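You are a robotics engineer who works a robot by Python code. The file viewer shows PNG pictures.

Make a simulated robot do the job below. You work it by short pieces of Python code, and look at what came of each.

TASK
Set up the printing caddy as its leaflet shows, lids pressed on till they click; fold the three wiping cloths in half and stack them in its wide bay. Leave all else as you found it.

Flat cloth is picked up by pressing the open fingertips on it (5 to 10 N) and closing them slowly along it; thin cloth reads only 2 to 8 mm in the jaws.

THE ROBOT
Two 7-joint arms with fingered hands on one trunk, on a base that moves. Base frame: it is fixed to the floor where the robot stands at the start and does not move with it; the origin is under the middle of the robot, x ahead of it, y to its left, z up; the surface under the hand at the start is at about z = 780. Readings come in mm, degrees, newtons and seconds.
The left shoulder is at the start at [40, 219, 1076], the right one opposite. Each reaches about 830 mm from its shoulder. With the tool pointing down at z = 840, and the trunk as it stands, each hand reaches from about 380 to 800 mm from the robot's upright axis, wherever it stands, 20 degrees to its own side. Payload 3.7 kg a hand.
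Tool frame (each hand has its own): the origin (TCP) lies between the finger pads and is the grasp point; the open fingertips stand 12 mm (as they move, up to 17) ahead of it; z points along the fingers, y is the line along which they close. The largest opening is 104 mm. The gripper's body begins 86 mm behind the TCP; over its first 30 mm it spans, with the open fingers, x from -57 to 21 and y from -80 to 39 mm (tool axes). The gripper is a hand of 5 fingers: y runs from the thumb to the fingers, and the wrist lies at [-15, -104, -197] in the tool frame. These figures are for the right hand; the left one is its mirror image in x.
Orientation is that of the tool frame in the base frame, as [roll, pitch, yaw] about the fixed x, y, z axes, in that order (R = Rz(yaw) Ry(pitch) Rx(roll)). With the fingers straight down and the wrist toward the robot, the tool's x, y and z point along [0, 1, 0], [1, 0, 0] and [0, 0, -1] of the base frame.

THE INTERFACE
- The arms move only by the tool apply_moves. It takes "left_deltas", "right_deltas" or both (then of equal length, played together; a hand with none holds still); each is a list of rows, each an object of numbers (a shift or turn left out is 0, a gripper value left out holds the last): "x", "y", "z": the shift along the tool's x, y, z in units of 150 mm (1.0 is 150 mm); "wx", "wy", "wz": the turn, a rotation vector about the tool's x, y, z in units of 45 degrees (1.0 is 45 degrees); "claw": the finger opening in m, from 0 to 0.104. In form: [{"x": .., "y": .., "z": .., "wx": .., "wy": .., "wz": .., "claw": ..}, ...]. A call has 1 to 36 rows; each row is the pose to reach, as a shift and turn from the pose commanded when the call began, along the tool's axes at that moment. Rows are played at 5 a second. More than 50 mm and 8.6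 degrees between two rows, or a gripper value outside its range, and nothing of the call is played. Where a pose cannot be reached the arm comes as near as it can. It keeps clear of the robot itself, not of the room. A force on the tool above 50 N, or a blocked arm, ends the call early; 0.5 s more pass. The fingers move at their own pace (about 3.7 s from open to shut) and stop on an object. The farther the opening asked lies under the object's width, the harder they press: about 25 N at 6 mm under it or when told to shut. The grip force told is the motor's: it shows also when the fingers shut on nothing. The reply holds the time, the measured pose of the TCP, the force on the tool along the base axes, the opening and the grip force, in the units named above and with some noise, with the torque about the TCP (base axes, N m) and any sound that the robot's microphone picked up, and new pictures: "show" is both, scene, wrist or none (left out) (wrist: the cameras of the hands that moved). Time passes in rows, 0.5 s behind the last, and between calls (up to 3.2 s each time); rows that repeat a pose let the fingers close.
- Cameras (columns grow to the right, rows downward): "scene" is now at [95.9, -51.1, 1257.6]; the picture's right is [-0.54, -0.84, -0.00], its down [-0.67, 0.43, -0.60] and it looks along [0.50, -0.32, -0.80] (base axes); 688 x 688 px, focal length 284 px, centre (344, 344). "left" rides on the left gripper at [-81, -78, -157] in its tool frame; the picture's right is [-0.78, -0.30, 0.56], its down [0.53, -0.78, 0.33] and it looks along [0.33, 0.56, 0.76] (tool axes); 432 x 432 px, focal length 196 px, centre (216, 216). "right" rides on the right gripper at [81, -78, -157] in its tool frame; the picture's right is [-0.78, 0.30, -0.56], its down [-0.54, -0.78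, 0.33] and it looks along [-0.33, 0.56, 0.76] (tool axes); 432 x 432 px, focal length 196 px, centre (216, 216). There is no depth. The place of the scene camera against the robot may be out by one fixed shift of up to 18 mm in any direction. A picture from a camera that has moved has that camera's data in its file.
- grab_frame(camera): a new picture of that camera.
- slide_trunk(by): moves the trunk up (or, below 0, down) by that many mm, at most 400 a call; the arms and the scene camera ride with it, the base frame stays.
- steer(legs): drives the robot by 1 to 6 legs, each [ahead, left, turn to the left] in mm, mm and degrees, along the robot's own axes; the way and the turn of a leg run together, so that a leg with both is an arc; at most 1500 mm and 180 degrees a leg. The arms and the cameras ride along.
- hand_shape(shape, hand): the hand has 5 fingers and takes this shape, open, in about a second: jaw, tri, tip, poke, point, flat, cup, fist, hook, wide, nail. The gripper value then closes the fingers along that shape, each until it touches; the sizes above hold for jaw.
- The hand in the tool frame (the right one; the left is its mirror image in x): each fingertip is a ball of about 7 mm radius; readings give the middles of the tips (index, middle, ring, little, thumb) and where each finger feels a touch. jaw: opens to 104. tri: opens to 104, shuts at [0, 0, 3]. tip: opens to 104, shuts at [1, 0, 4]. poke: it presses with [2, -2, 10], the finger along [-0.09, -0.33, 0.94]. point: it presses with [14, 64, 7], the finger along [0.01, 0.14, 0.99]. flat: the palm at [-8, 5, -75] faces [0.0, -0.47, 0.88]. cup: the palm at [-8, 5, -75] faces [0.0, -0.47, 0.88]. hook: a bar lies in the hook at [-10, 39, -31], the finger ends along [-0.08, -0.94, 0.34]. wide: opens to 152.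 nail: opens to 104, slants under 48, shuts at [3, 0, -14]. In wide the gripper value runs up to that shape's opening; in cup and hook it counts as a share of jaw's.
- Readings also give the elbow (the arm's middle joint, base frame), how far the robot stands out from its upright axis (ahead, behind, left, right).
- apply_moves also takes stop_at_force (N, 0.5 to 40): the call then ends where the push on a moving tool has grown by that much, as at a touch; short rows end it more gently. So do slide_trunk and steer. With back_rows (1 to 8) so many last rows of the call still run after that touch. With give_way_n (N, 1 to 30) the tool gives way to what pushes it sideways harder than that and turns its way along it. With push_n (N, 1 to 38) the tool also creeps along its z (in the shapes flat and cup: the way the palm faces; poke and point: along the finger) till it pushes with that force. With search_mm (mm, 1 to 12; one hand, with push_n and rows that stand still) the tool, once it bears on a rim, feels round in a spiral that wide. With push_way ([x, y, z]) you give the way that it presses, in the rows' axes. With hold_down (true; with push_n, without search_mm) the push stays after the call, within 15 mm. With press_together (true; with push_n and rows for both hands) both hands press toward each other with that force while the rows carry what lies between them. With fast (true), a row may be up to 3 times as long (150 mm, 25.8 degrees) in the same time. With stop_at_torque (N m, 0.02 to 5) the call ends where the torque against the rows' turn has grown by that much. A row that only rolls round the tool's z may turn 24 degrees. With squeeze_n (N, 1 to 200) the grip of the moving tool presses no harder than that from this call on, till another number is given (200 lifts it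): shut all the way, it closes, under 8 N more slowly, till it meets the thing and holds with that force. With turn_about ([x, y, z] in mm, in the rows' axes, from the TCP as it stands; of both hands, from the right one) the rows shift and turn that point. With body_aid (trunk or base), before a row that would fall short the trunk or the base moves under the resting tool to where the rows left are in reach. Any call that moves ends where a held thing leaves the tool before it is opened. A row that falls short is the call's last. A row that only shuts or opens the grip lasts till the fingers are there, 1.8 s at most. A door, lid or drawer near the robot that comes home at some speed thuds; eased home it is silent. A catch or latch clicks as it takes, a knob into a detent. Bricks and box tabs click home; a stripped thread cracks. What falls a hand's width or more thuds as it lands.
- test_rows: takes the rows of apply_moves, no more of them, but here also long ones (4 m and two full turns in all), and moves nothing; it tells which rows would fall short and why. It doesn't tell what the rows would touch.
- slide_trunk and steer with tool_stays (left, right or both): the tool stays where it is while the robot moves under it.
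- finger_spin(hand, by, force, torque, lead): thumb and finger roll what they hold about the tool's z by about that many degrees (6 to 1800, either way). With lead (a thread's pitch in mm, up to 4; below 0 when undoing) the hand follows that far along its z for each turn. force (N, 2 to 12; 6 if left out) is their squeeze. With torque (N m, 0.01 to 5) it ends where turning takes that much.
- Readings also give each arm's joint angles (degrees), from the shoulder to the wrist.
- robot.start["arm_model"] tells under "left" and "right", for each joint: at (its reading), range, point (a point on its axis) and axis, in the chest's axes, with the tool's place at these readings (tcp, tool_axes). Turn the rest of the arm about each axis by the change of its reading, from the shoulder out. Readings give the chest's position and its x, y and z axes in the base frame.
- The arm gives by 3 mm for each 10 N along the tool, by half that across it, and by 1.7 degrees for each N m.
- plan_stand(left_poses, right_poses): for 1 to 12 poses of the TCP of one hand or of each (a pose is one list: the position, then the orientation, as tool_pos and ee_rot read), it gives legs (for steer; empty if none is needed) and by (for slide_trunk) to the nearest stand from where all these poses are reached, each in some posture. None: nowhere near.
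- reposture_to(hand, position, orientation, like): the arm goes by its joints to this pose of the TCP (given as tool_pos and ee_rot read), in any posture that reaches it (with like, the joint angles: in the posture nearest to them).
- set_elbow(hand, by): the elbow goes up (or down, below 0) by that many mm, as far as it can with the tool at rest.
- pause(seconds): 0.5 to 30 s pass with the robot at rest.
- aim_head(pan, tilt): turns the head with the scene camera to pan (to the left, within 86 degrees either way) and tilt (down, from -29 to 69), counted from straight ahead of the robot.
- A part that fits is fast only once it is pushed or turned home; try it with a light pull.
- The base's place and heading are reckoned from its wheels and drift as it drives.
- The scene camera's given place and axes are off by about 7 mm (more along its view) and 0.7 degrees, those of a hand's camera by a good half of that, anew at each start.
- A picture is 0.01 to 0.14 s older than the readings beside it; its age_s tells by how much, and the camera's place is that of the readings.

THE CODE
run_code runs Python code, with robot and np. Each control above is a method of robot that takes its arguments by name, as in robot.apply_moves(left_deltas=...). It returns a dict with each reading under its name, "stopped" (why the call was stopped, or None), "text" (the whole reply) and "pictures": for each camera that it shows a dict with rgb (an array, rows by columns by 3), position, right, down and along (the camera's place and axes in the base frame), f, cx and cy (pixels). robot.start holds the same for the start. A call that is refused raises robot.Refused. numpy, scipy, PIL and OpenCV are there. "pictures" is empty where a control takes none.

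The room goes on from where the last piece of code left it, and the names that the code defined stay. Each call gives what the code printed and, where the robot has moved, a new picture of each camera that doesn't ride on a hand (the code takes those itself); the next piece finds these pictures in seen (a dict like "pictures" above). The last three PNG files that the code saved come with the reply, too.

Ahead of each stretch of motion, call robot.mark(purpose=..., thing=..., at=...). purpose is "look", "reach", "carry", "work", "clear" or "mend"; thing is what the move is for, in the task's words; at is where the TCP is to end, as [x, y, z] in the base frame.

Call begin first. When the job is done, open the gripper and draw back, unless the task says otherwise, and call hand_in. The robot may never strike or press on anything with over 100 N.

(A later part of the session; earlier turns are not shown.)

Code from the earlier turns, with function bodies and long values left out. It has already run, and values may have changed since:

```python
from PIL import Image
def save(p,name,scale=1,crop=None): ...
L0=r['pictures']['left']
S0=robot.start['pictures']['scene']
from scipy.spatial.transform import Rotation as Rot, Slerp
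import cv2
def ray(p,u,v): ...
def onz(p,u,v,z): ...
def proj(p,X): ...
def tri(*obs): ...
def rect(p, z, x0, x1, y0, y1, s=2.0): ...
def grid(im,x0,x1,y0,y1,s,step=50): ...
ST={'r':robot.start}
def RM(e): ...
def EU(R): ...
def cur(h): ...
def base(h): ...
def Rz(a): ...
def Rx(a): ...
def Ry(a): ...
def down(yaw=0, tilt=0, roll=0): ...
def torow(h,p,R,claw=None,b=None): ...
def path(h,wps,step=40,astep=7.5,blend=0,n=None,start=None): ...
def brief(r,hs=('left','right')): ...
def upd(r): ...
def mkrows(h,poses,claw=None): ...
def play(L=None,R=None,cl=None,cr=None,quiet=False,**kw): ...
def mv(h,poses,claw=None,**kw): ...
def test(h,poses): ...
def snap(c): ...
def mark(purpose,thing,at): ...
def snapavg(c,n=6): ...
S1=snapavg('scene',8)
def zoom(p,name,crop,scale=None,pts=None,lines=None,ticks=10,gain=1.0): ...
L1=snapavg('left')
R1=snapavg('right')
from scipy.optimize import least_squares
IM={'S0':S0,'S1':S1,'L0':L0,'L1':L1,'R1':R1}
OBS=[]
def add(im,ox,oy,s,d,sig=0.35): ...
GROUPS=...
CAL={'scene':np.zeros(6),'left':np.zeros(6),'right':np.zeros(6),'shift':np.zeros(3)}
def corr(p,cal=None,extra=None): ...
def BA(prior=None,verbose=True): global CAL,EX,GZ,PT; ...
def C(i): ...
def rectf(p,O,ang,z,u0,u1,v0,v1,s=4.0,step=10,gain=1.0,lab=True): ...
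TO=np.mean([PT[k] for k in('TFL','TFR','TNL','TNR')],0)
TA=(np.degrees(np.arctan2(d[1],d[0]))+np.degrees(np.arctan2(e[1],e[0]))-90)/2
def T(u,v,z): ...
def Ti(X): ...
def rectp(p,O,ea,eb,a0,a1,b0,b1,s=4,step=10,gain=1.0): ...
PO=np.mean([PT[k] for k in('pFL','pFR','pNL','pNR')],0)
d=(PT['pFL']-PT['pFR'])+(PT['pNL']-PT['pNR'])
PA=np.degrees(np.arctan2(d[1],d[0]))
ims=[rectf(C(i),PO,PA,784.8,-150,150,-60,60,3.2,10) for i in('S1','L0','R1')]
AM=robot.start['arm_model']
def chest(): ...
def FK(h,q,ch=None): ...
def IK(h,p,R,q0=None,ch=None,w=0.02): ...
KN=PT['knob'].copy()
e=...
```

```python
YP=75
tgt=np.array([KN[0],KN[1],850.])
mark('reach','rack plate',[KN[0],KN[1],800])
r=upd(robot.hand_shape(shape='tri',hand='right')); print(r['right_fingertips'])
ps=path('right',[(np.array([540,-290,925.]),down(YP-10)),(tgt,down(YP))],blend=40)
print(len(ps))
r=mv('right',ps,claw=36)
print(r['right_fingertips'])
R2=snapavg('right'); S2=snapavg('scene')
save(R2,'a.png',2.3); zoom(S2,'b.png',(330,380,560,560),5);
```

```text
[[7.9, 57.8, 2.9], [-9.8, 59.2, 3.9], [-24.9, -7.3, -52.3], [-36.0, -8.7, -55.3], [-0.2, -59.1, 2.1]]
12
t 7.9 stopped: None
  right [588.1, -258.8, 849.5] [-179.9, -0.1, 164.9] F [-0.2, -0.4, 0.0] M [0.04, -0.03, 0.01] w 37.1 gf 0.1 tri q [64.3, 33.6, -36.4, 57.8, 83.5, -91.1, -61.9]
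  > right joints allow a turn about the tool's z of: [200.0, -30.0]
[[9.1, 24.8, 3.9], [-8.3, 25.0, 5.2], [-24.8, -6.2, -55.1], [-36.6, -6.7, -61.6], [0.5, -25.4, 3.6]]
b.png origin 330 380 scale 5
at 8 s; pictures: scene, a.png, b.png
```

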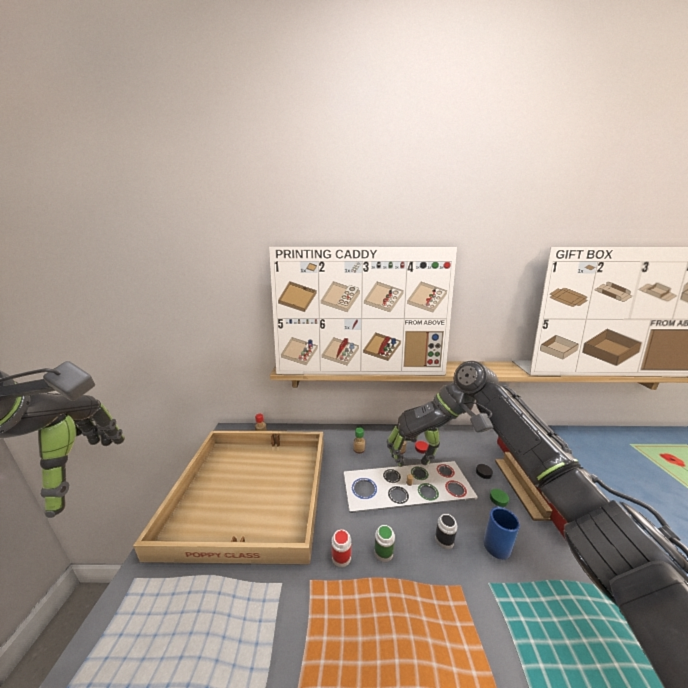

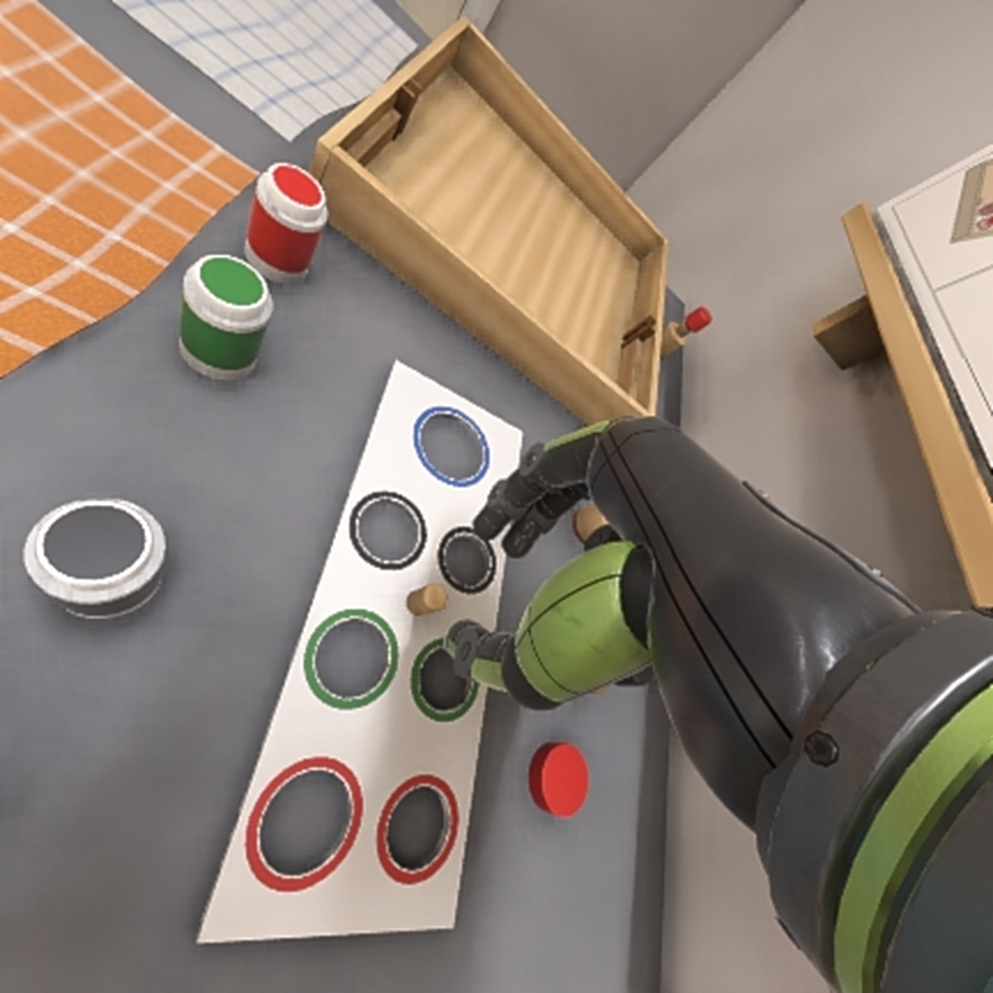

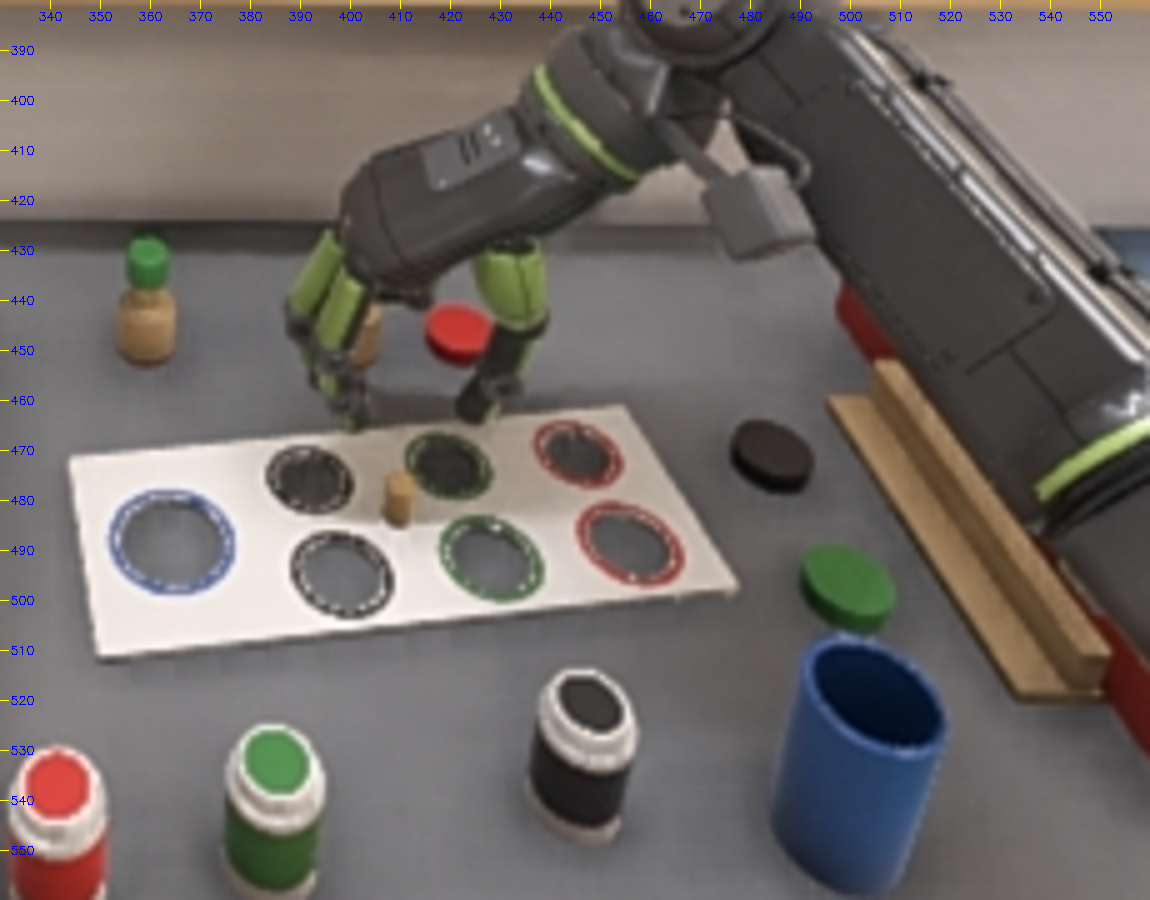

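```python
def tips(h,r=None):
    r=r or ST['r']; return np.array(r[h+'_tool_pos'])+np.array(r[h+'_fingertips'])@RM(r[h+'_ee_rot']).T
def circ(c,rad,n=40,R=None):
    a=np.linspace(0,2*np.pi,n); q=rad*np.stack([np.cos(a),np.sin(a),0*a],1)
    return np.asarray(c,float)+(q if R is None else q@R.T)
def ball(p,c,rad=7):
    d=np.asarray(c)-p['position']; d/=np.linalg.norm(d); a=np.cross(d,[0.1,0.2,1]); a/=np.linalg.norm(a); b_=np.cross(d,a)
    return proj(p,circ(c,rad,24,np.stack([a,b_,d],1)))
IM['R2']=R2; IM['S2']=S2
tp=tips('right')
c=corr(R2); zoom(c,'a.png',(80,140,280,420),3.8,pts=proj(c,[PT[k] for k in GROUPS['plate'][0]+['knob']]),lines=[ball(c,t) for t in tp[[0,1,4]]])
c=corr(S2); zoom(c,'b.png',(380,430,450,500),14,pts=proj(c,[PT[k] for k in GROUPS['plate'][0]+['knob']]),lines=[ball(c,t) for t in tp[[0,1,4]]],gain=1.3)
c=corr(R2); zoom(c,'c.png',(0,0,330,280),3.8,pts=proj(c,[PT[k] for k in ['TFL','TNL','TNR','TFR','jR','jG','jK','sR','wFR','oFL']]));
```

```text
a.png origin 80 140 scale 3.8
b.png origin 380 430 scale 14
c.png origin 0 0 scale 3.8
at 8 s; pictures: a.png, b.png, c.png
```

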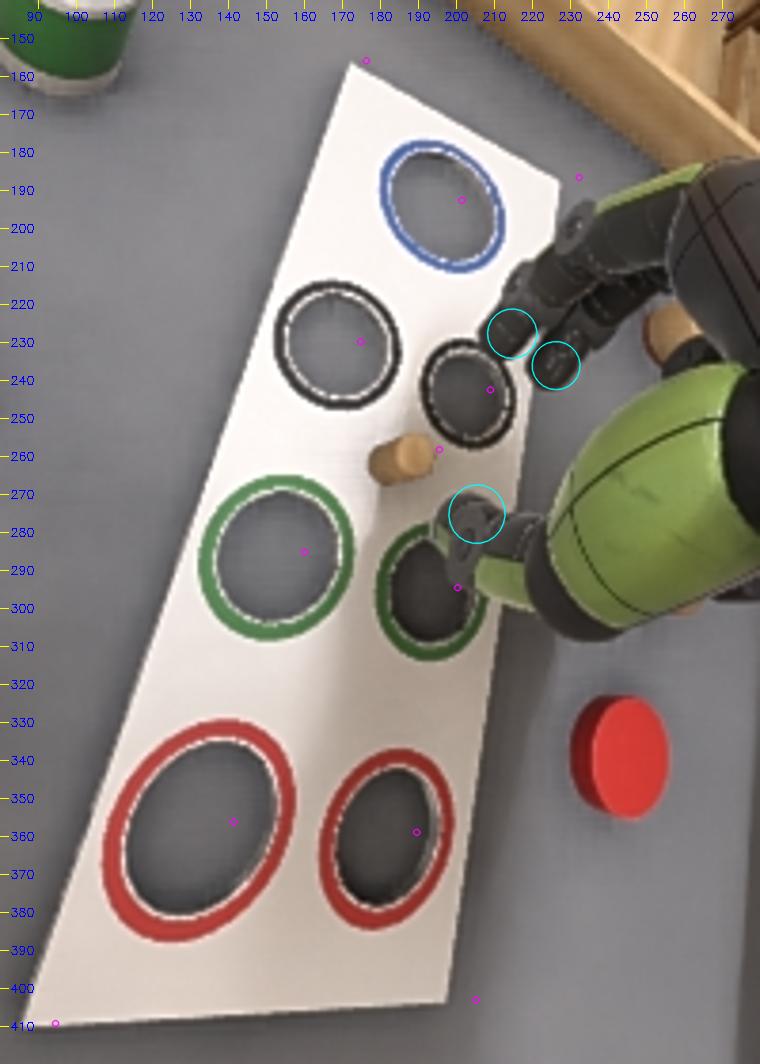

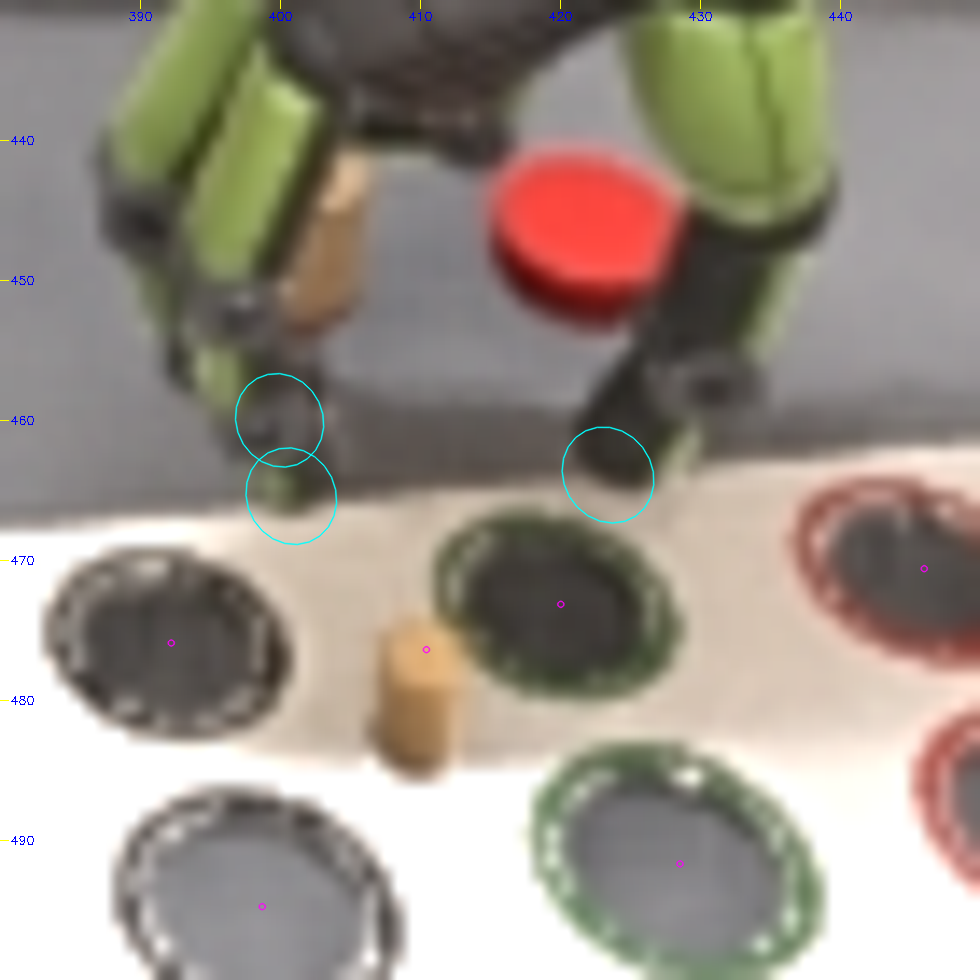

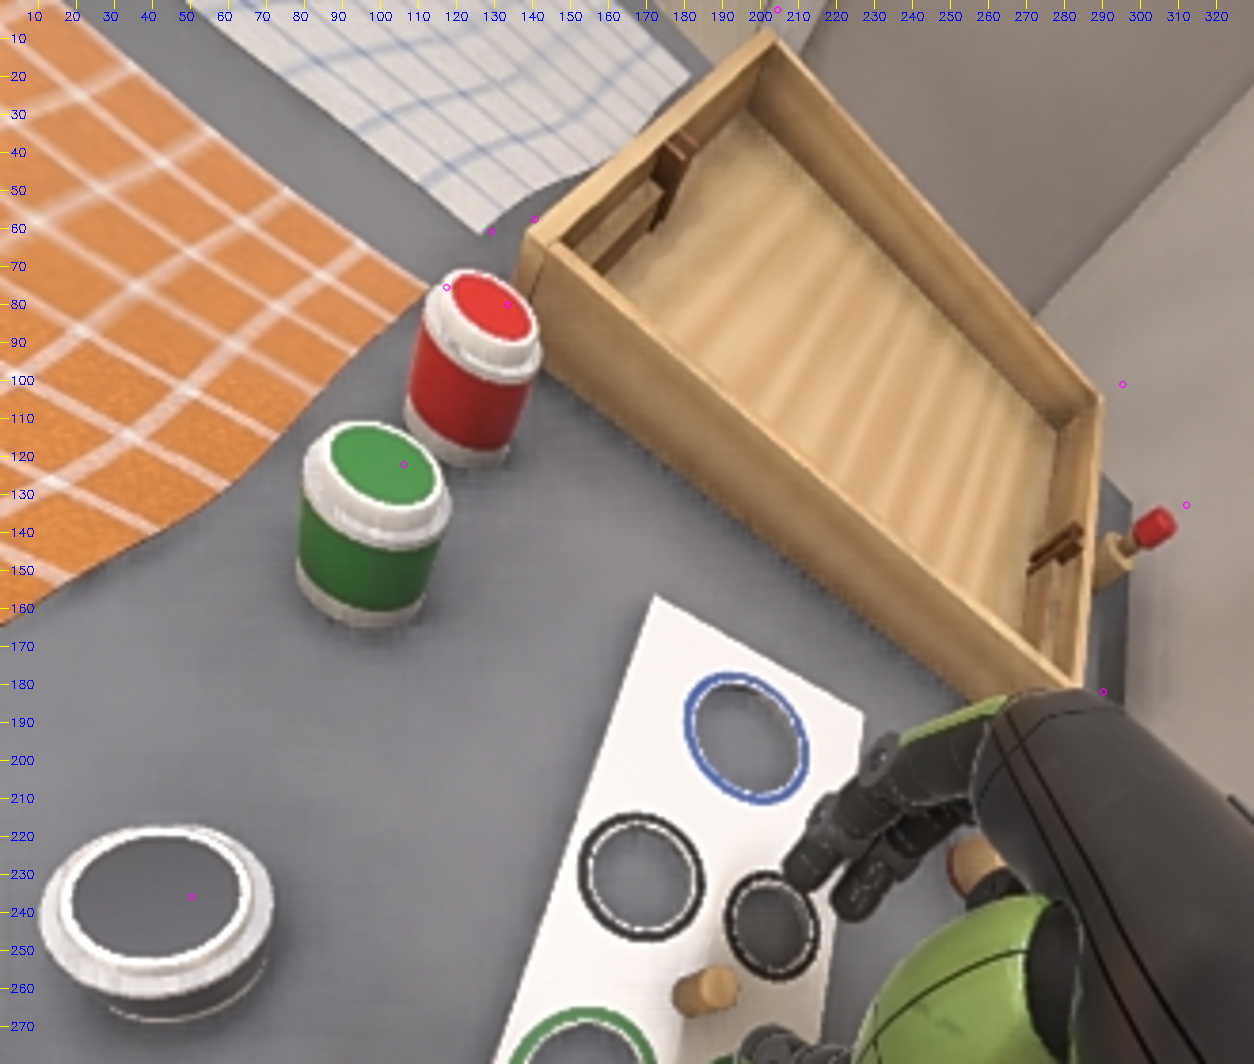

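```python
from scipy.ndimage import map_coordinates, gaussian_filter1d
def chan(p,kind):
    a=p['rgb'].astype(float)
    if callable(kind): return kind(a)
    if kind=='min': return a.min(2)
    if kind=='lum': return a.mean(2)
    if kind=='red': return a[...,0]-(a[...,1]+a[...,2])/2
    if kind=='green': return a[...,1]-(a[...,0]+a[...,2])/2
    if kind=='blue': return a[...,2]-(a[...,0]+a[...,1])/2
    if kind=='wood': return a[...,0]-a[...,2]
def edges(p,X,Nout,kind='min',sign=1,search=3.0,thr=6,img=None,Tn=None):
    """X: points on a curve, Nout: 3D in-plane outward dirs; sign=+1: channel rises outward"""
    g=chan(p,kind) if img is None else img
    uv=proj(p,X)
    if Tn is None: Tn=np.gradient(X,axis=0)
    t=proj(p,X+Tn*0.01)-uv; t/=np.linalg.norm(t,axis=1,keepdims=True)+1e-12
    n=np.stack([t[:,1],-t[:,0]],1); o=proj(p,X+Nout*0.01)-uv; n*=np.sign((n*o).sum(1))[:,None]
    s=np.arange(-search-1.5,search+1.51,0.1)
    prof=0
    for k in(-0.7,0,0.7):
        q=uv[:,None,:]+s[None,:,None]*n[:,None,:]+k*t[:,None,:]
        prof=prof+map_coordinates(g,[q[...,1]-0.5,q[...,0]-0.5],order=3 if g.size<1 else 1,mode='nearest')/3
    d=gaussian_filter1d(prof,5,axis=1,order=1)*10
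    d=d*sign if sign else np.abs(d)
    dd=d*np.exp(-0.5*(s/(search*1.2))**2); dd[:,np.abs(s)>search]=-1e9
    i=dd.argmax(1)
    for _ in range(6):
        ii=np.arange(len(i)); up=d[ii,np.minimum(i+1,len(s)-1)]>d[ii,i]; dn=d[ii,np.maximum(i-1,0)]>d[ii,i]; i=i+up*1-(dn&~up)*1
    st=d[np.arange(len(i)),i]
    H,W=g.shape
    ok=(st>thr)&(np.abs(s[i])<search)&(uv[:,0]>3)&(uv[:,0]<W-3)&(uv[:,1]>3)&(uv[:,1]<H-3)
    return uv+s[i][:,None]*n,n,ok,st
def fitcircle(p,c,rad,kind='min',sign=1,searches=(3,2,1.5),thr=8,fixr=False,arc=None,N=48,freez=False,ret=False):
    c=np.array(c,float); g=chan(p,kind)
    a=np.linspace(0,2*np.pi,N,endpoint=False) if arc is None else np.radians(np.linspace(arc[0],arc[1],N))
    U=np.stack([np.cos(a),np.sin(a),0*a],1); Tn=np.stack([-np.sin(a),np.cos(a),0*a],1)
    for s in searches:
        e,n,ok,st=edges(p,c+rad*U,U,kind,sign,s,thr,g,Tn)
        if ok.sum()<8: return None
        def f(x):
            return ((proj(p,c+[x[0],x[1],x[3] if freez else 0]+(rad+(0 if fixr else x[2]))*U)-e)*n).sum(1)[ok]
        so=least_squares(f,np.zeros(4),loss='cauchy',f_scale=0.3)
        c=c+[so.x[0],so.x[1],so.x[3] if freez else 0]; rad=rad+(0 if fixr else so.x[2])
    inl=np.abs(so.fun)<0.5
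    return (c,rad,inl.sum()/N,e[ok][inl]) if ret else (c,rad,inl.sum()/N)
def pnp(p,pairs,sig=(3,3,3,.4,.4,.4)):
    X=np.array([a for a,b_ in pairs]); uv=np.array([b_ for a,b_ in pairs])
    s=least_squares(lambda e:np.r_[((proj(corr(p,CAL,e),X)-uv)/0.4).ravel(),e/np.array(sig)],np.zeros(6),loss='soft_l1')
    return s.x,s.fun[:-6].reshape(-1,2)*0.4
o=lambda ox,oy,s,a,b_:(ox+a/s,oy+b_/s)
d1=dict(pNL=(350,63),pFL=(559,181),pNR=(21,1026),pFR=(447,1003),knob=(416,455))
d2=dict(TNL=(771,26),TNR=(527,229),TFL=(1103,397),wFR=(482,235),sR=(1165,523))
add('R2',80,140,3.8,d1); add('R2',0,0,3.8,d2,0.5)
e,res=pnp(R2,[(PT[o_[1]],o_[2:4]) for o_ in OBS if o_[0]=='R2']); print(e,res.T)
c=corr(R2,CAL,e)
RAD=dict(hB=28.5,hK=23,hG=23,hR=23,hk=20.7,hg=20.7,hr=20.7)
for k in RAD:
    f=fitcircle(c,PT[k],RAD[k]); print(k,f[0]-PT[k],round(f[1],2),f[2])
    if f[2]>0.6: OBS.append(('R2',k,*proj(c,f[0]),0.25))
for k,kind in(('jR','red'),('jG','green'),('jK','lum')):
    f=fitcircle(c,PT[k],12.5,kind,1 if kind=='lum' else -1); print(k,f[0]-PT[k],round(f[1],2),f[2]); OBS.append(('R2',k,*proj(c,f[0]),0.3))
f=fitcircle(c,PT['lR'],16,'red',-1); print(f[0]-PT['lR'],f[1:])
zoom(c,'a.png',(180,200,250,300),10,lines=[ball(corr(R2),t) for t in tp[[0,1,4]]],gain=1.8)
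zoom(L1,'b.png',(170,170,270,350),5.5,lines=[ball(corr(L1),t) for t in tips('left')],gain=1.8)
zoom(R1,'c.png',(160,170,280,350),5.5,lines=[ball(corr(R1),t) for t in tips('right',robot.start)],gain=1.8);
```

```text
[-0.4 -1.   2.8  0.4 -1.4  0.4] [[ 0.1  0.5  0.  -0.4  0.3 -0.2 -0.5  0.5 -0.   0. ]
 [ 0.8  1.1  0.1 -0.2 -0.5 -0.1 -0.7  1.3  0.2 -0.4]]
hB [0.9 0.9 0. ] 29.04 1.0
hK [-0.2  0.4  0. ] 22.83 1.0
hG [ 0.1 -0.   0. ] 23.04 1.0
hR [ 0.1 -0.2  0. ] 23.04 1.0
hk [0.3 0.6 0. ] 20.89 0.9166666666666666
hg [0.4 0.4 0. ] 21.07 0.7291666666666666
hr [ 0.4 -0.1  0. ] 21.03 1.0
jR [-1.3 -0.1  0. ] 11.53 1.0
jG [-1.1 -0.5  0. ] 11.57 1.0
jK [-0.9 -0.5  0. ] 11.84 1.0
[2.3 0.1 0. ] (np.float64(18.179024199796753), np.float64(0.9791666666666666))
a.png origin 180 200 scale 10
b.png origin 170 170 scale 5.5
c.png origin 160 170 scale 5.5
at 8 s; pictures: a.png, b.png, c.png
```

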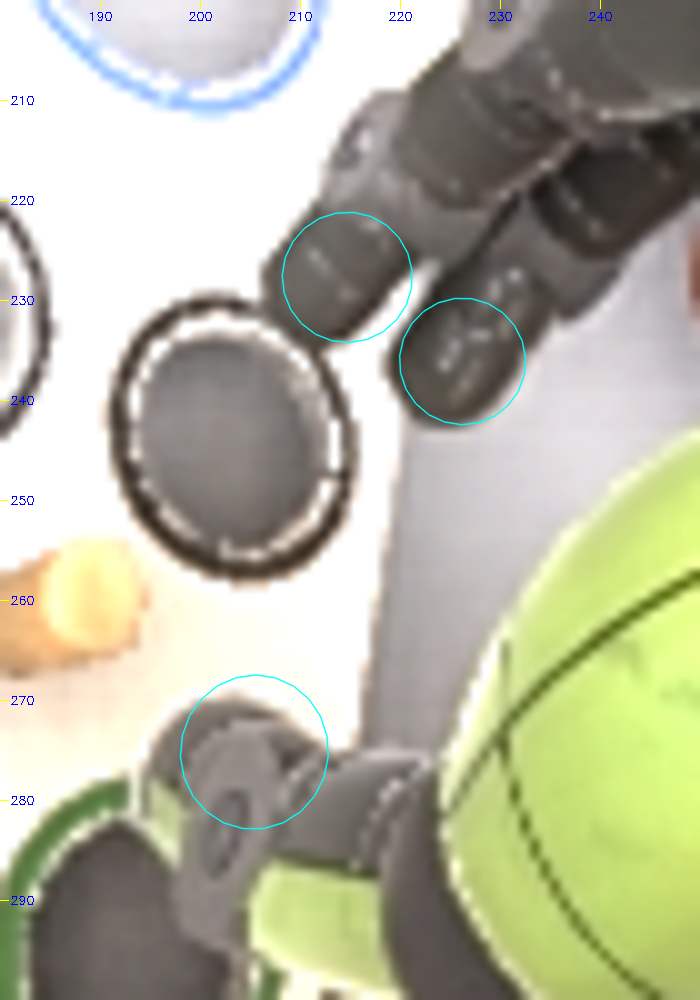

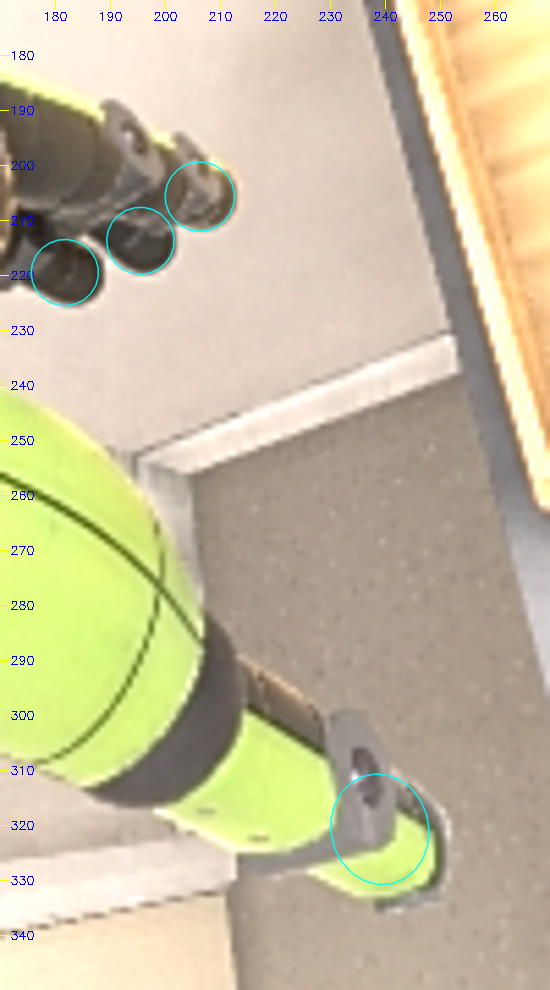

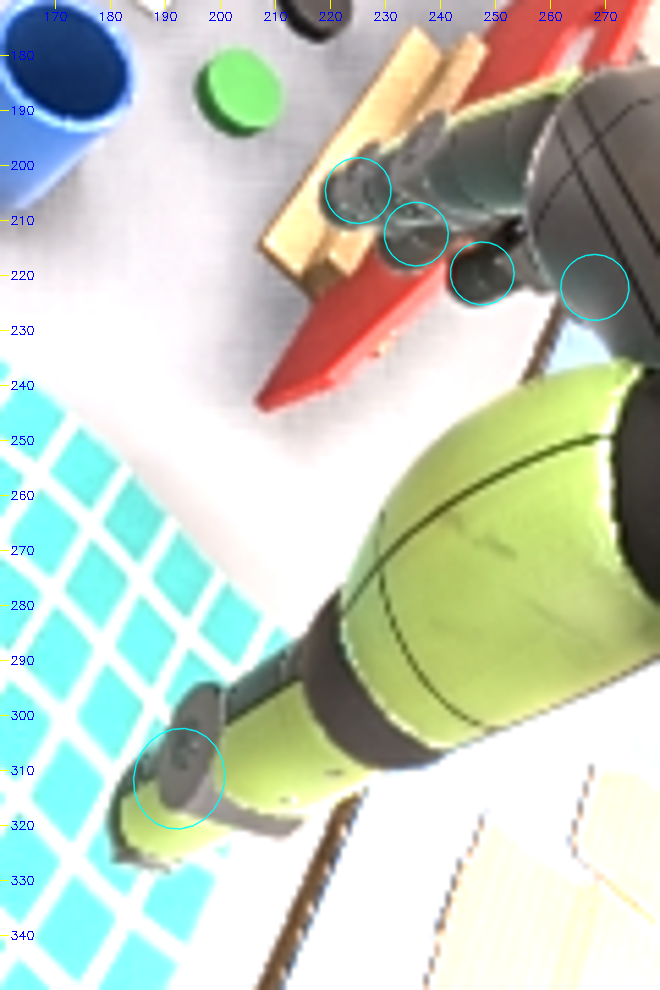

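```python
def state(r=None):
    r=r or ST['r']; return {h:dict(q=np.array(r[h+'_joint angles'],float),p=np.array(r[h+'_tool_pos'],float),R=RM(r[h+'_ee_rot']),tips=np.array(r[h+'_fingertips'],float),ch=(np.array(r['chest position'],float),np.array(r['chest axes'],float).T)) for h in('left','right')}
def jac(h,s):
    p,R,_=FK(h,s['q'],s['ch']); J=np.zeros((6,7))
    for i in range(7):
        q=s['q'].copy(); q[i]+=0.1; p2,R2_,_=FK(h,q,s['ch']); J[:3,i]=(p2-p)/0.1; J[3:,i]=Rot.from_matrix(R2_@R.T).as_rotvec(degrees=True)/0.1
    return J
def tag(p,st=None):
    st=st or state(); p['st']=st
    for h in st:
        if 'J' not in st[h]: st[h]['J']=jac(h,st[h])
    return p
st0=state(robot.start); st1=state(robot.start)
st1['left'].update(q=np.array([101.3,61.2,-73.9,112.9,76.1,-88.4,50.2]),p=np.array([479.5,260.5,1030.3]),R=RM([179.7,0,90.1]),tips=state()['left']['tips'])
st1['right'].update(q=np.array([41.4,131.3,-45.3,131.3,106.4,-37.5,14.5]),p=np.array([307.2,-428.9,963.8]))
for p in(S0,L0): tag(p,st0)
for p in(S1,L1,R1): tag(p,st1)
for p in(S2,R2): tag(p)
_snapavg=snapavg
def shot(c,name=None,n=4):
    p=tag(_snapavg(c,n))
    if name: IM[name]=p
    return p
CAL['qleft']=np.zeros(7); CAL['qright']=np.zeros(7)
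def terr(h,s,cal=None):
    cal=cal or CAL; return s['J']@cal['q'+h] if 'J' in s else jac(h,s)@cal['q'+h]
def corr(p,cal=None,extra=None,nojoint=False):
    cal=cal or CAL
    c=cal[p['cam']]; A=np.stack([p['right'],p['down'],p['along']],1)
    U,_,Vt=np.linalg.svd(A); A=U@Vt
    pos=np.array(p['position'])+A@c[:3]; A=A@Rot.from_rotvec(c[3:],degrees=True).as_matrix()
    e=np.zeros(6) if extra is None else np.array(extra,float)
    if p['cam']=='scene': pos=pos+cal['shift']; piv=pos
    else:
        s=p['st'][p['cam']]; piv=s['p']
        if not nojoint: e=e+terr(p['cam'],s,cal)
    Q=Rot.from_rotvec(e[3:],degrees=True).as_matrix()
    q=dict(p); A=Q@A; q.update(position=piv+e[:3]+Q@(pos-piv),right=A[:,0],down=A[:,1],along=A[:,2],terr=e)
    if p['cam']!='scene': q['tp']=piv+e[:3]; q['tR']=Q@s['R']
    return q
TOBS=[] # (image, hand, tool point or name, u, v, sig)
HP={}   # named hand features: prior position (right-hand axes)
for im,h,i,u,v in[('R2','right',0,213.0,227.8),('R2','right',1,225.2,236.5),('L1','left',0,206.8,205.3),('L1','left',1,195.7,213.7),('L1','left',2,182.3,219.7),('R1','right',0,224.2,205.0),('R1','right',1,235.3,213.2),('R1','right',2,247.2,219.7)]:
    TOBS.append((im,h,IM[im]['st'][h]['tips'][i],u,v,0.7))
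for i,u,v in[(0,401.0,463.2),(4,423.9,461.6)]: TOBS.append(('S2','right',S2['st']['right']['tips'][i],u,v,0.8))
def handpt(u,v,dist):
    c=corr(R1); o_,d=ray(c,u,v); return c['tR'].T@(o_+d*dist-c['tp'])
for n,(ur,vr),(ul,vl),dist in[('screw',(193.7,306.0),(236.5,311.5),150),('cross',(229.3,272.2),(199.3,277.5),115),('thumbend',(181.0,326.0),(250.5,331.5),172)]:
    HP[n]=handpt(ur,vr,dist); TOBS+= [('R1','right',n,ur,vr,0.6),('L1','left',n,ul,vl,0.6)]
def BA(prior=None,verbose=True):
    global CAL,PT,EX,GZ
    ims=sorted({o[0] for o in OBS}|{o[0] for o in TOBS}); names=sorted({o[1] for o in OBS}); gs=list(GROUPS); hn=list(HP)
    X0=[]
    for n in names:
        if n in PT: X0.append(PT[n]); continue
        ob=[(corr(IM[o[0]]),o[2],o[3]) for o in OBS if o[1]==n]
        X0.append(tri(*ob)[0] if len(ob)>1 else onz(*ob[0],780))
    X0=np.array(X0)
    x0=np.r_[CAL['scene'],CAL['left'],CAL['right'],CAL['shift'],CAL['qleft'],CAL['qright'],np.zeros(6*len(ims)),[np.mean([X0[names.index(n),2] for n in GROUPS[g][0] if n in names]) for g in gs],np.zeros(3*len(hn)),X0.ravel()]
    by={i:[o for o in OBS if o[0]==i] for i in ims}
    idx={i:np.array([names.index(o[1]) for o in by[i]],int) for i in ims}; uv={i:np.array([o[2:4] for o in by[i]]).reshape(-1,2) for i in ims}; sg={i:np.array([o[4] for o in by[i]]) for i in ims}
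    def un(x):
        cal={'scene':x[:6],'left':x[6:12],'right':x[12:18],'shift':x[18:21],'qleft':x[21:28],'qright':x[28:35]}; k=35+6*len(ims); k2=k+len(gs); k3=k2+3*len(hn)
        return cal,x[35:k].reshape(-1,6),x[k:k2],x[k2:k3].reshape(-1,3),x[k3:].reshape(-1,3)
    def tres(cs,cal,hp):
        out=[]
        for im,h,P,u,v,s_ in TOBS:
            if isinstance(P,str): P=(HP[P]+hp[hn.index(P)])*([1,1,1] if h=='right' else [-1,1,1])
            c=cs[im]
            if c['cam']==h: W=c['tp']+c['tR']@P
            else:
                s=c['st'][h]; e=terr(h,s,cal); W=s['p']+e[:3]+Rot.from_rotvec(e[3:],degrees=True).as_matrix()@s['R']@P
            out.append((proj(c,W)-[u,v])/s_)
        return np.array(out)
    def f(x):
        cal,ex,gz,hp,X=un(x); r=[]; cs={}
        for j,i in enumerate(ims):
            cs[i]=corr(IM[i],cal,ex[j])
            if len(idx[i]): r.append(((proj(cs[i],X[idx[i]])-uv[i])/sg[i][:,None]).ravel())
        r.append(tres(cs,cal,hp).ravel()); r.append(hp.ravel()/6)
        r+= [cal['scene']/[4,4,6,.5,.5,.5],cal['left']/[2.5,2.5,3.5,.3,.3,.3],cal['right']/[2.5,2.5,3.5,.3,.3,.3],cal['shift']/8,cal['qleft']/0.25,cal['qright']/0.25]
        for j,i in enumerate(ims): r.append(ex[j]/([.5,.5,.5,.06,.06,.06] if IM[i]['cam']=='scene' else [1,1,1,.15,.15,.15]))
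        for j,g in enumerate(gs): r.append(np.array([(X[names.index(n),2]-gz[j])/GROUPS[g][1] for n in GROUPS[g][0] if n in names]))
        if prior: r.append(prior(dict(zip(names,X)),dict(zip(gs,gz))))
        return np.concatenate(r)
    s=least_squares(f,x0,loss='soft_l1',f_scale=2,x_scale='jac',max_nfev=40)
    CAL,ex,gz,hp,X=un(s.x); PT=dict(zip(names,X)); EX=dict(zip(ims,ex)); GZ=dict(zip(gs,gz))
    if verbose:
        with np.printoptions(precision=2):
            print(CAL); print({k:round(float(v),1) for k,v in GZ.items()})
            for i in ims:
                if not len(idx[i]): continue
                e=proj(C(i),X[idx[i]])-uv[i]; print(i,'rms',np.sqrt((e**2).mean()).round(2),'ex',EX[i],'terr',C(i)['terr'],[(o[1],ee) for o,ee in zip(by[i],e) if np.abs(ee).max()>0.9])
            print(tres({i:C(i) for i in ims},CAL,hp).T)
c=corr(S2)
for k in RAD:
    f=fitcircle(c,PT[k],RAD[k],searches=(1.5,1.2))
    if f[2]>0.6: OBS.append(('S2',k,*proj(c,f[0]),0.25))
BA()
c=C('R2'); print('knob in tool',c['tR'].T@(PT['knob']-c['tp']),PT['knob'])
```

```text
{'scene': array([ 0.48, -2.69, -3.44,  0.26, -0.39, -0.05]), 'left': array([ 1.05, -0.79,  4.03,  0.  , -0.  ,  0.04]), 'right': array([-0.49, -0.86, -1.8 , -0.04,  0.14, -0.47]), 'shift': array([-3.53, -7.96,  3.65]), 'qleft': array([-0.24, -0.01, -0.26, -0.09, -0.02, -0.01,  0.02]), 'qright': array([ 0.13,  0.1 ,  0.13,  0.65,  0.27, -0.14, -0.23])}
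{'plate': 783.7, 'rim': 824.6, 'tab': 779.9, 'jar': 832.6, 'lid': 788.5, 'st': 841.7}
L0 rms 0.18 ex [-0.07  0.15 -0.85  0.04  0.    0.04] terr [ 0.72  1.03 -3.91  0.26  0.25  0.23] []
L1 rms 0.21 ex [ 0.5   0.07  0.09 -0.04 -0.04 -0.02] terr [ 0.48  0.72 -3.28  0.05  0.43  0.11] []
R1 rms 0.2 ex [-0.22  0.1   0.5  -0.    0.16 -0.02] terr [-2.18  4.71 -0.2   0.08  0.41  0.63] []
R2 rms 0.23 ex [ 0.4   0.08  0.54  0.07 -0.14  0.03] terr [ 0.34  1.95  4.82  0.22 -0.77  0.7 ] []
S0 rms 0.2 ex [ 0.01 -0.14  0.07 -0.01 -0.01  0.02] terr [ 0.01 -0.14  0.07 -0.01 -0.01  0.02] [('TNR', array([ 0.12, -0.91]))]
S1 rms 0.19 ex [ 0.04  0.07 -0.06  0.02  0.   -0.01] terr [ 0.04  0.07 -0.06  0.02  0.   -0.01] []
S2 rms 0.05 ex [-0.06  0.05  0.    0.    0.01  0.  ] terr [-0.06  0.05  0.    0.    0.01  0.  ] []
[[ 1.01  0.4  -0.14  0.34 -0.08 -0.62 -1.03 -0.53 -0.18 -0.48  0.4   0.38 -0.15 -0.13 -0.28 -0.26]
 [ 0.7   0.4   0.36 -0.2  -0.54 -0.56 -0.79  0.27 -0.48 -0.47 -0.18  0.19  0.54 -0.49 -0.62  0.61]]
knob in tool [ 2.8 -0.5 49.5] [ 586.2 -256.5  804.8]
at 8 s; pictures: none, as the robot has not moved
```

```python
p0,Rr=base('right')
g=p0+Rr@np.array([2.3,-0.5,55.0])
mark('reach','rack plate',g)
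ps=path('right',[(g,Rr)],step=19)
r=mv('right',ps,claw=[30,28,26])
r=mv('right',[(g,Rr)],claw=0,squeeze_n=22)
print(r['right_fingertips'])
R3=shot('right','R3'); zoom(R3,'a.png',(120,160,300,380),4.5);
```

```text
t 9.7 stopped: None
  right [585.5, -259.0, 796.0] [-179.9, -0.2, 165.0] F [0.0, -0.2, -0.1] M [0.03, -0.01, 0.0] w 25.0 gf 0.1 tri q [59.1, 32.9, -36.3, 56.2, 82.5, -86.8, -66.0]
  > right joints allow a turn about the tool's z of: [200.0, -30.0]
t 11.2 stopped: None
  right [585.2, -258.9, 795.6] [-179.9, -0.2, 165.0] F [-0.5, -0.2, -0.1] M [0.05, -0.04, 0.02] w 4.0 gf 15.3 tri q [59.0, 33.0, -36.3, 56.3, 82.5, -86.7, -66.0]
  > left_mean force: [-0.18, -0.01, 0.02]
  > right_mean force: [-0.14, 0.0, 0.05]
  > right_touch: [[4.1, 3.9, 3.0], [-5.7, 7.5, 3.5], -, -, [-0.5, -4.4, 2.9]]
  > right joints allow a turn about the tool's z of: [200.0, -30.0]
[[8.9, 5.6, 3.0], [-9.3, 10.7, 3.3], [-24.5, -6.8, -60.1], [-35.9, -7.9, -65.5], [0.4, -9.5, 3.0]]
a.png origin 120 160 scale 4.5
at 11 s; pictures: scene, a.png
```

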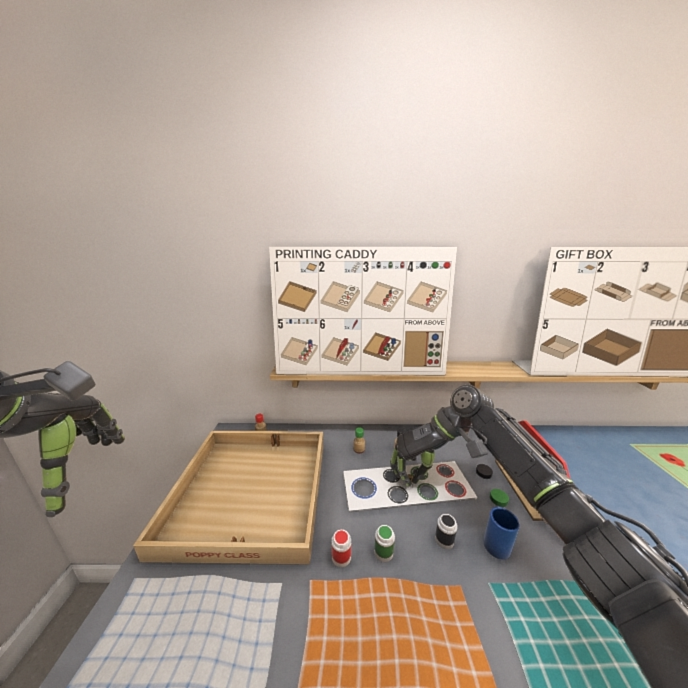

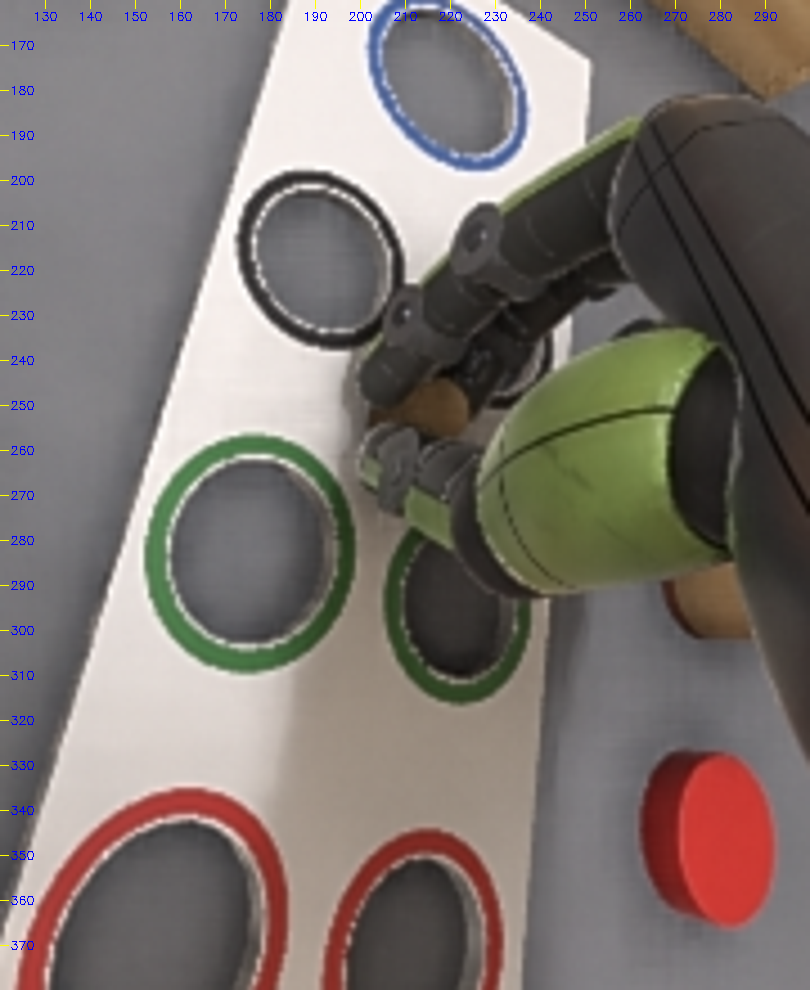

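```python
def frames():
    global TO,TA,PO,PA,PH
    TO=np.mean([PT[k] for k in('TFL','TFR','TNL','TNR')],0); d=(PT['TFL']-PT['TNL'])+(PT['TFR']-PT['TNR']); e=(PT['TFL']-PT['TFR'])+(PT['TNL']-PT['TNR'])
    TA=(np.degrees(np.arctan2(d[1],d[0]))+np.degrees(np.arctan2(e[1],e[0]))-90)/2
    PO=np.mean([PT[k] for k in('pFL','pFR','pNL','pNR')],0); d=(PT['pFL']-PT['pFR'])+(PT['pNL']-PT['pNR']); PA=np.degrees(np.arctan2(d[1],d[0]))
    PH={k:Rz(-PA)@(PT[k]-PO) for k in GROUPS['plate'][0]+['knob']}
frames(); print(TO,TA,PO,PA); print({k:v.round(1).tolist() for k,v in PH.items()}); print([Ti(PT[k]) for k in('TFL','TFR','TNL','TNR')])
RAD=dict(hB=29,hK=23,hG=23,hR=23,hk=21,hg=21,hr=21)
def c_circle(c,rad,kind,sign,N=40,arc=None,thr=8):
    a=np.linspace(0,2*np.pi,N,endpoint=False) if arc is None else np.radians(np.linspace(arc[0],arc[1],N))
    U=np.stack([np.cos(a),np.sin(a),0*a],1); return dict(X=np.asarray(c,float)+rad*U,N=U,T=np.stack([-np.sin(a),np.cos(a),0*a],1),kind=kind,sign=sign,thr=thr)
def c_line(a,b_,out,kind,sign,N=30,thr=6):
    a=np.array(a,float);b_=np.array(b_,float); t=np.linspace(0.03,0.97,N)[:,None]
    return dict(X=a+t*(b_-a),N=np.tile(np.array(out,float),(N,1)),T=np.tile((b_-a)/np.linalg.norm(b_-a),(N,1)),kind=kind,sign=sign,thr=thr)
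def platemodel():
    return [c_circle([PH[k][0],PH[k][1],0],RAD[k],'min',1) for k in RAD]
def fitmodel(cs,model,p,R,searches=(4,2.5,1.5),sig=(10,10,10,3,3,3),mask=None,verbose=True):
    if isinstance(cs,dict): cs=[cs]
    p0=np.array(p,float); R0_=R; x=np.zeros(6); cache={}
    pose=lambda x:(p0+x[:3],Rot.from_rotvec(x[3:],degrees=True).as_matrix()@R0_)
    for s in searches:
        p,R=pose(x); D=[]
        for j,c in enumerate(cs):
            for m in model:
                key=(j,str(m['kind']))
                if key not in cache: cache[key]=chan(c,m['kind'])
                W=p+m['X']@R.T
                e,n,ok,st=edges(c,W,m['N']@R.T,m['kind'],m['sign'],s,m['thr'],cache[key],m['T']@R.T)
                ok&=((W-c['position'])@c['along'])>20
                if mask is not None: ok&=mask(c,W,e)
                D.append((c,m['X'][ok],e[ok],n[ok]))
        def f(x):
            p,R=pose(x); return np.concatenate([((proj(c,p+X@R.T)-e)*n).sum(1)/0.3 for c,X,e,n in D if len(X)]+[x/np.array(sig)])
        so=least_squares(f,x,loss='cauchy',f_scale=max(1,s/1.5)); x=so.x
    p,R=pose(x); res=so.fun[:-6]*0.3; inl=np.abs(res)<0.5
    if verbose: print('  fit inl %d/%d rms %.2f'%(inl.sum(),len(res),np.sqrt((res[inl]**2).mean())),'d',np.round(x,2).tolist())
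    return p,R
def mlines(c,model,p,R): return [proj(c,p+m['X']@R.T) for m in model]
def intool(c,p,R=None): 
    return c['tR'].T@(p-c['tp']) if R is None else (c['tR'].T@(p-c['tp']),c['tR'].T@R)
def rv(R): return Rot.from_matrix(R).as_rotvec(degrees=True)
c=corr(R3,CAL,EX['R2']); pp,pR=fitmodel(c,platemodel(),PO,Rz(PA))
pt_,Rt_=intool(c,pp,pR); print('plate in tool',pt_,'knob',pt_+Rt_@[PH['knob'][0],PH['knob'][1],0],rv(pR))
p0,Rr=base('right'); up=p0+[0,0,85]
mark('carry','rack plate',T(-4,-88,828))
r=mv('right',path('right',[(p0+[0,0,8],Rr)])+path('right',[(up,Rr)],step=26,start=(p0+[0,0,8],Rr)))
R4=shot('right','R4'); c=corr(R4,CAL,EX['R2'])
pp,pR=fitmodel(c,platemodel(),c['tp']+c['tR']@pt_,c['tR']@Rt_,searches=(6,4,2,1.5))
pt4,Rt4=intool(c,pp,pR); print('plate in tool',pt4,rv(pR),pp)
zoom(c,'a.png',(0,0,432,432),2.3,lines=mlines(c,platemodel(),pp,pR),ticks=20);
```

```text
[629.5  98.4 824.6] -10.329739667689537 [ 586.4 -251.6  783.7] 87.18457999112923
{'pFL': [140.9, -52.6, -0.0], 'pNL': [140.2, 52.6, 0.0], 'pFR': [-140.7, -52.7, -0.0], 'pNR': [-140.4, 52.7, 0.0], 'hB': [100.1, 0.2, 0.0], 'hk': [29.0, -26.0, 0.0], 'hg': [-39.0, -26.0, 0.0], 'hr': [-104.1, -25.9, 0.0], 'hK': [29.0, 26.0, 0.1], 'hG': [-39.0, 26.1, 0.0], 'hR': [-104.1, 26.1, 0.0], 'knob': [-4.9, -0.1, 21.1]}
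[array([148.8, 149.7, 824.7]), array([ 149.5, -149.5,  824.7]), array([-148.6,  150.1,  824.6]), array([-149.7, -150.3,  824.6])]
  fit inl 230/240 rms 0.20 d [1.49, 0.82, -0.07, 0.09, 0.23, -0.35]
plate in tool [-0.1  6.2 17. ] knob [-1.1  1.4 17. ] [ 0.2  0.1 86.8]
t 12.7 stopped: None
  right [585.7, -258.9, 881.1] [-179.9, -0.2, 164.9] F [0.0, -0.1, -1.4] M [0.0, -0.01, 0.01] w 1.9 gf 22.4 tri q [66.7, 33.7, -35.0, 59.1, 83.3, -94.5, -59.2]
  > right_touch: [[2.7, 3.1, 3.3], [-4.6, 11.9, 5.1], -, -, [-5.8, -1.8, 3.7]]
  > right joints allow a turn about the tool's z of: [210.0, -30.0]
  fit inl 23/39 rms 0.24 d [3.17, 2.69, -0.71, -0.32, 6.73, 0.63]
plate in tool [-2.5  9.6 17.8] [ 5.   5.8 87.3] [ 590.8 -248.4  868.1]
a.png origin 0 0 scale 2.3
at 13 s; pictures: scene, a.png
```

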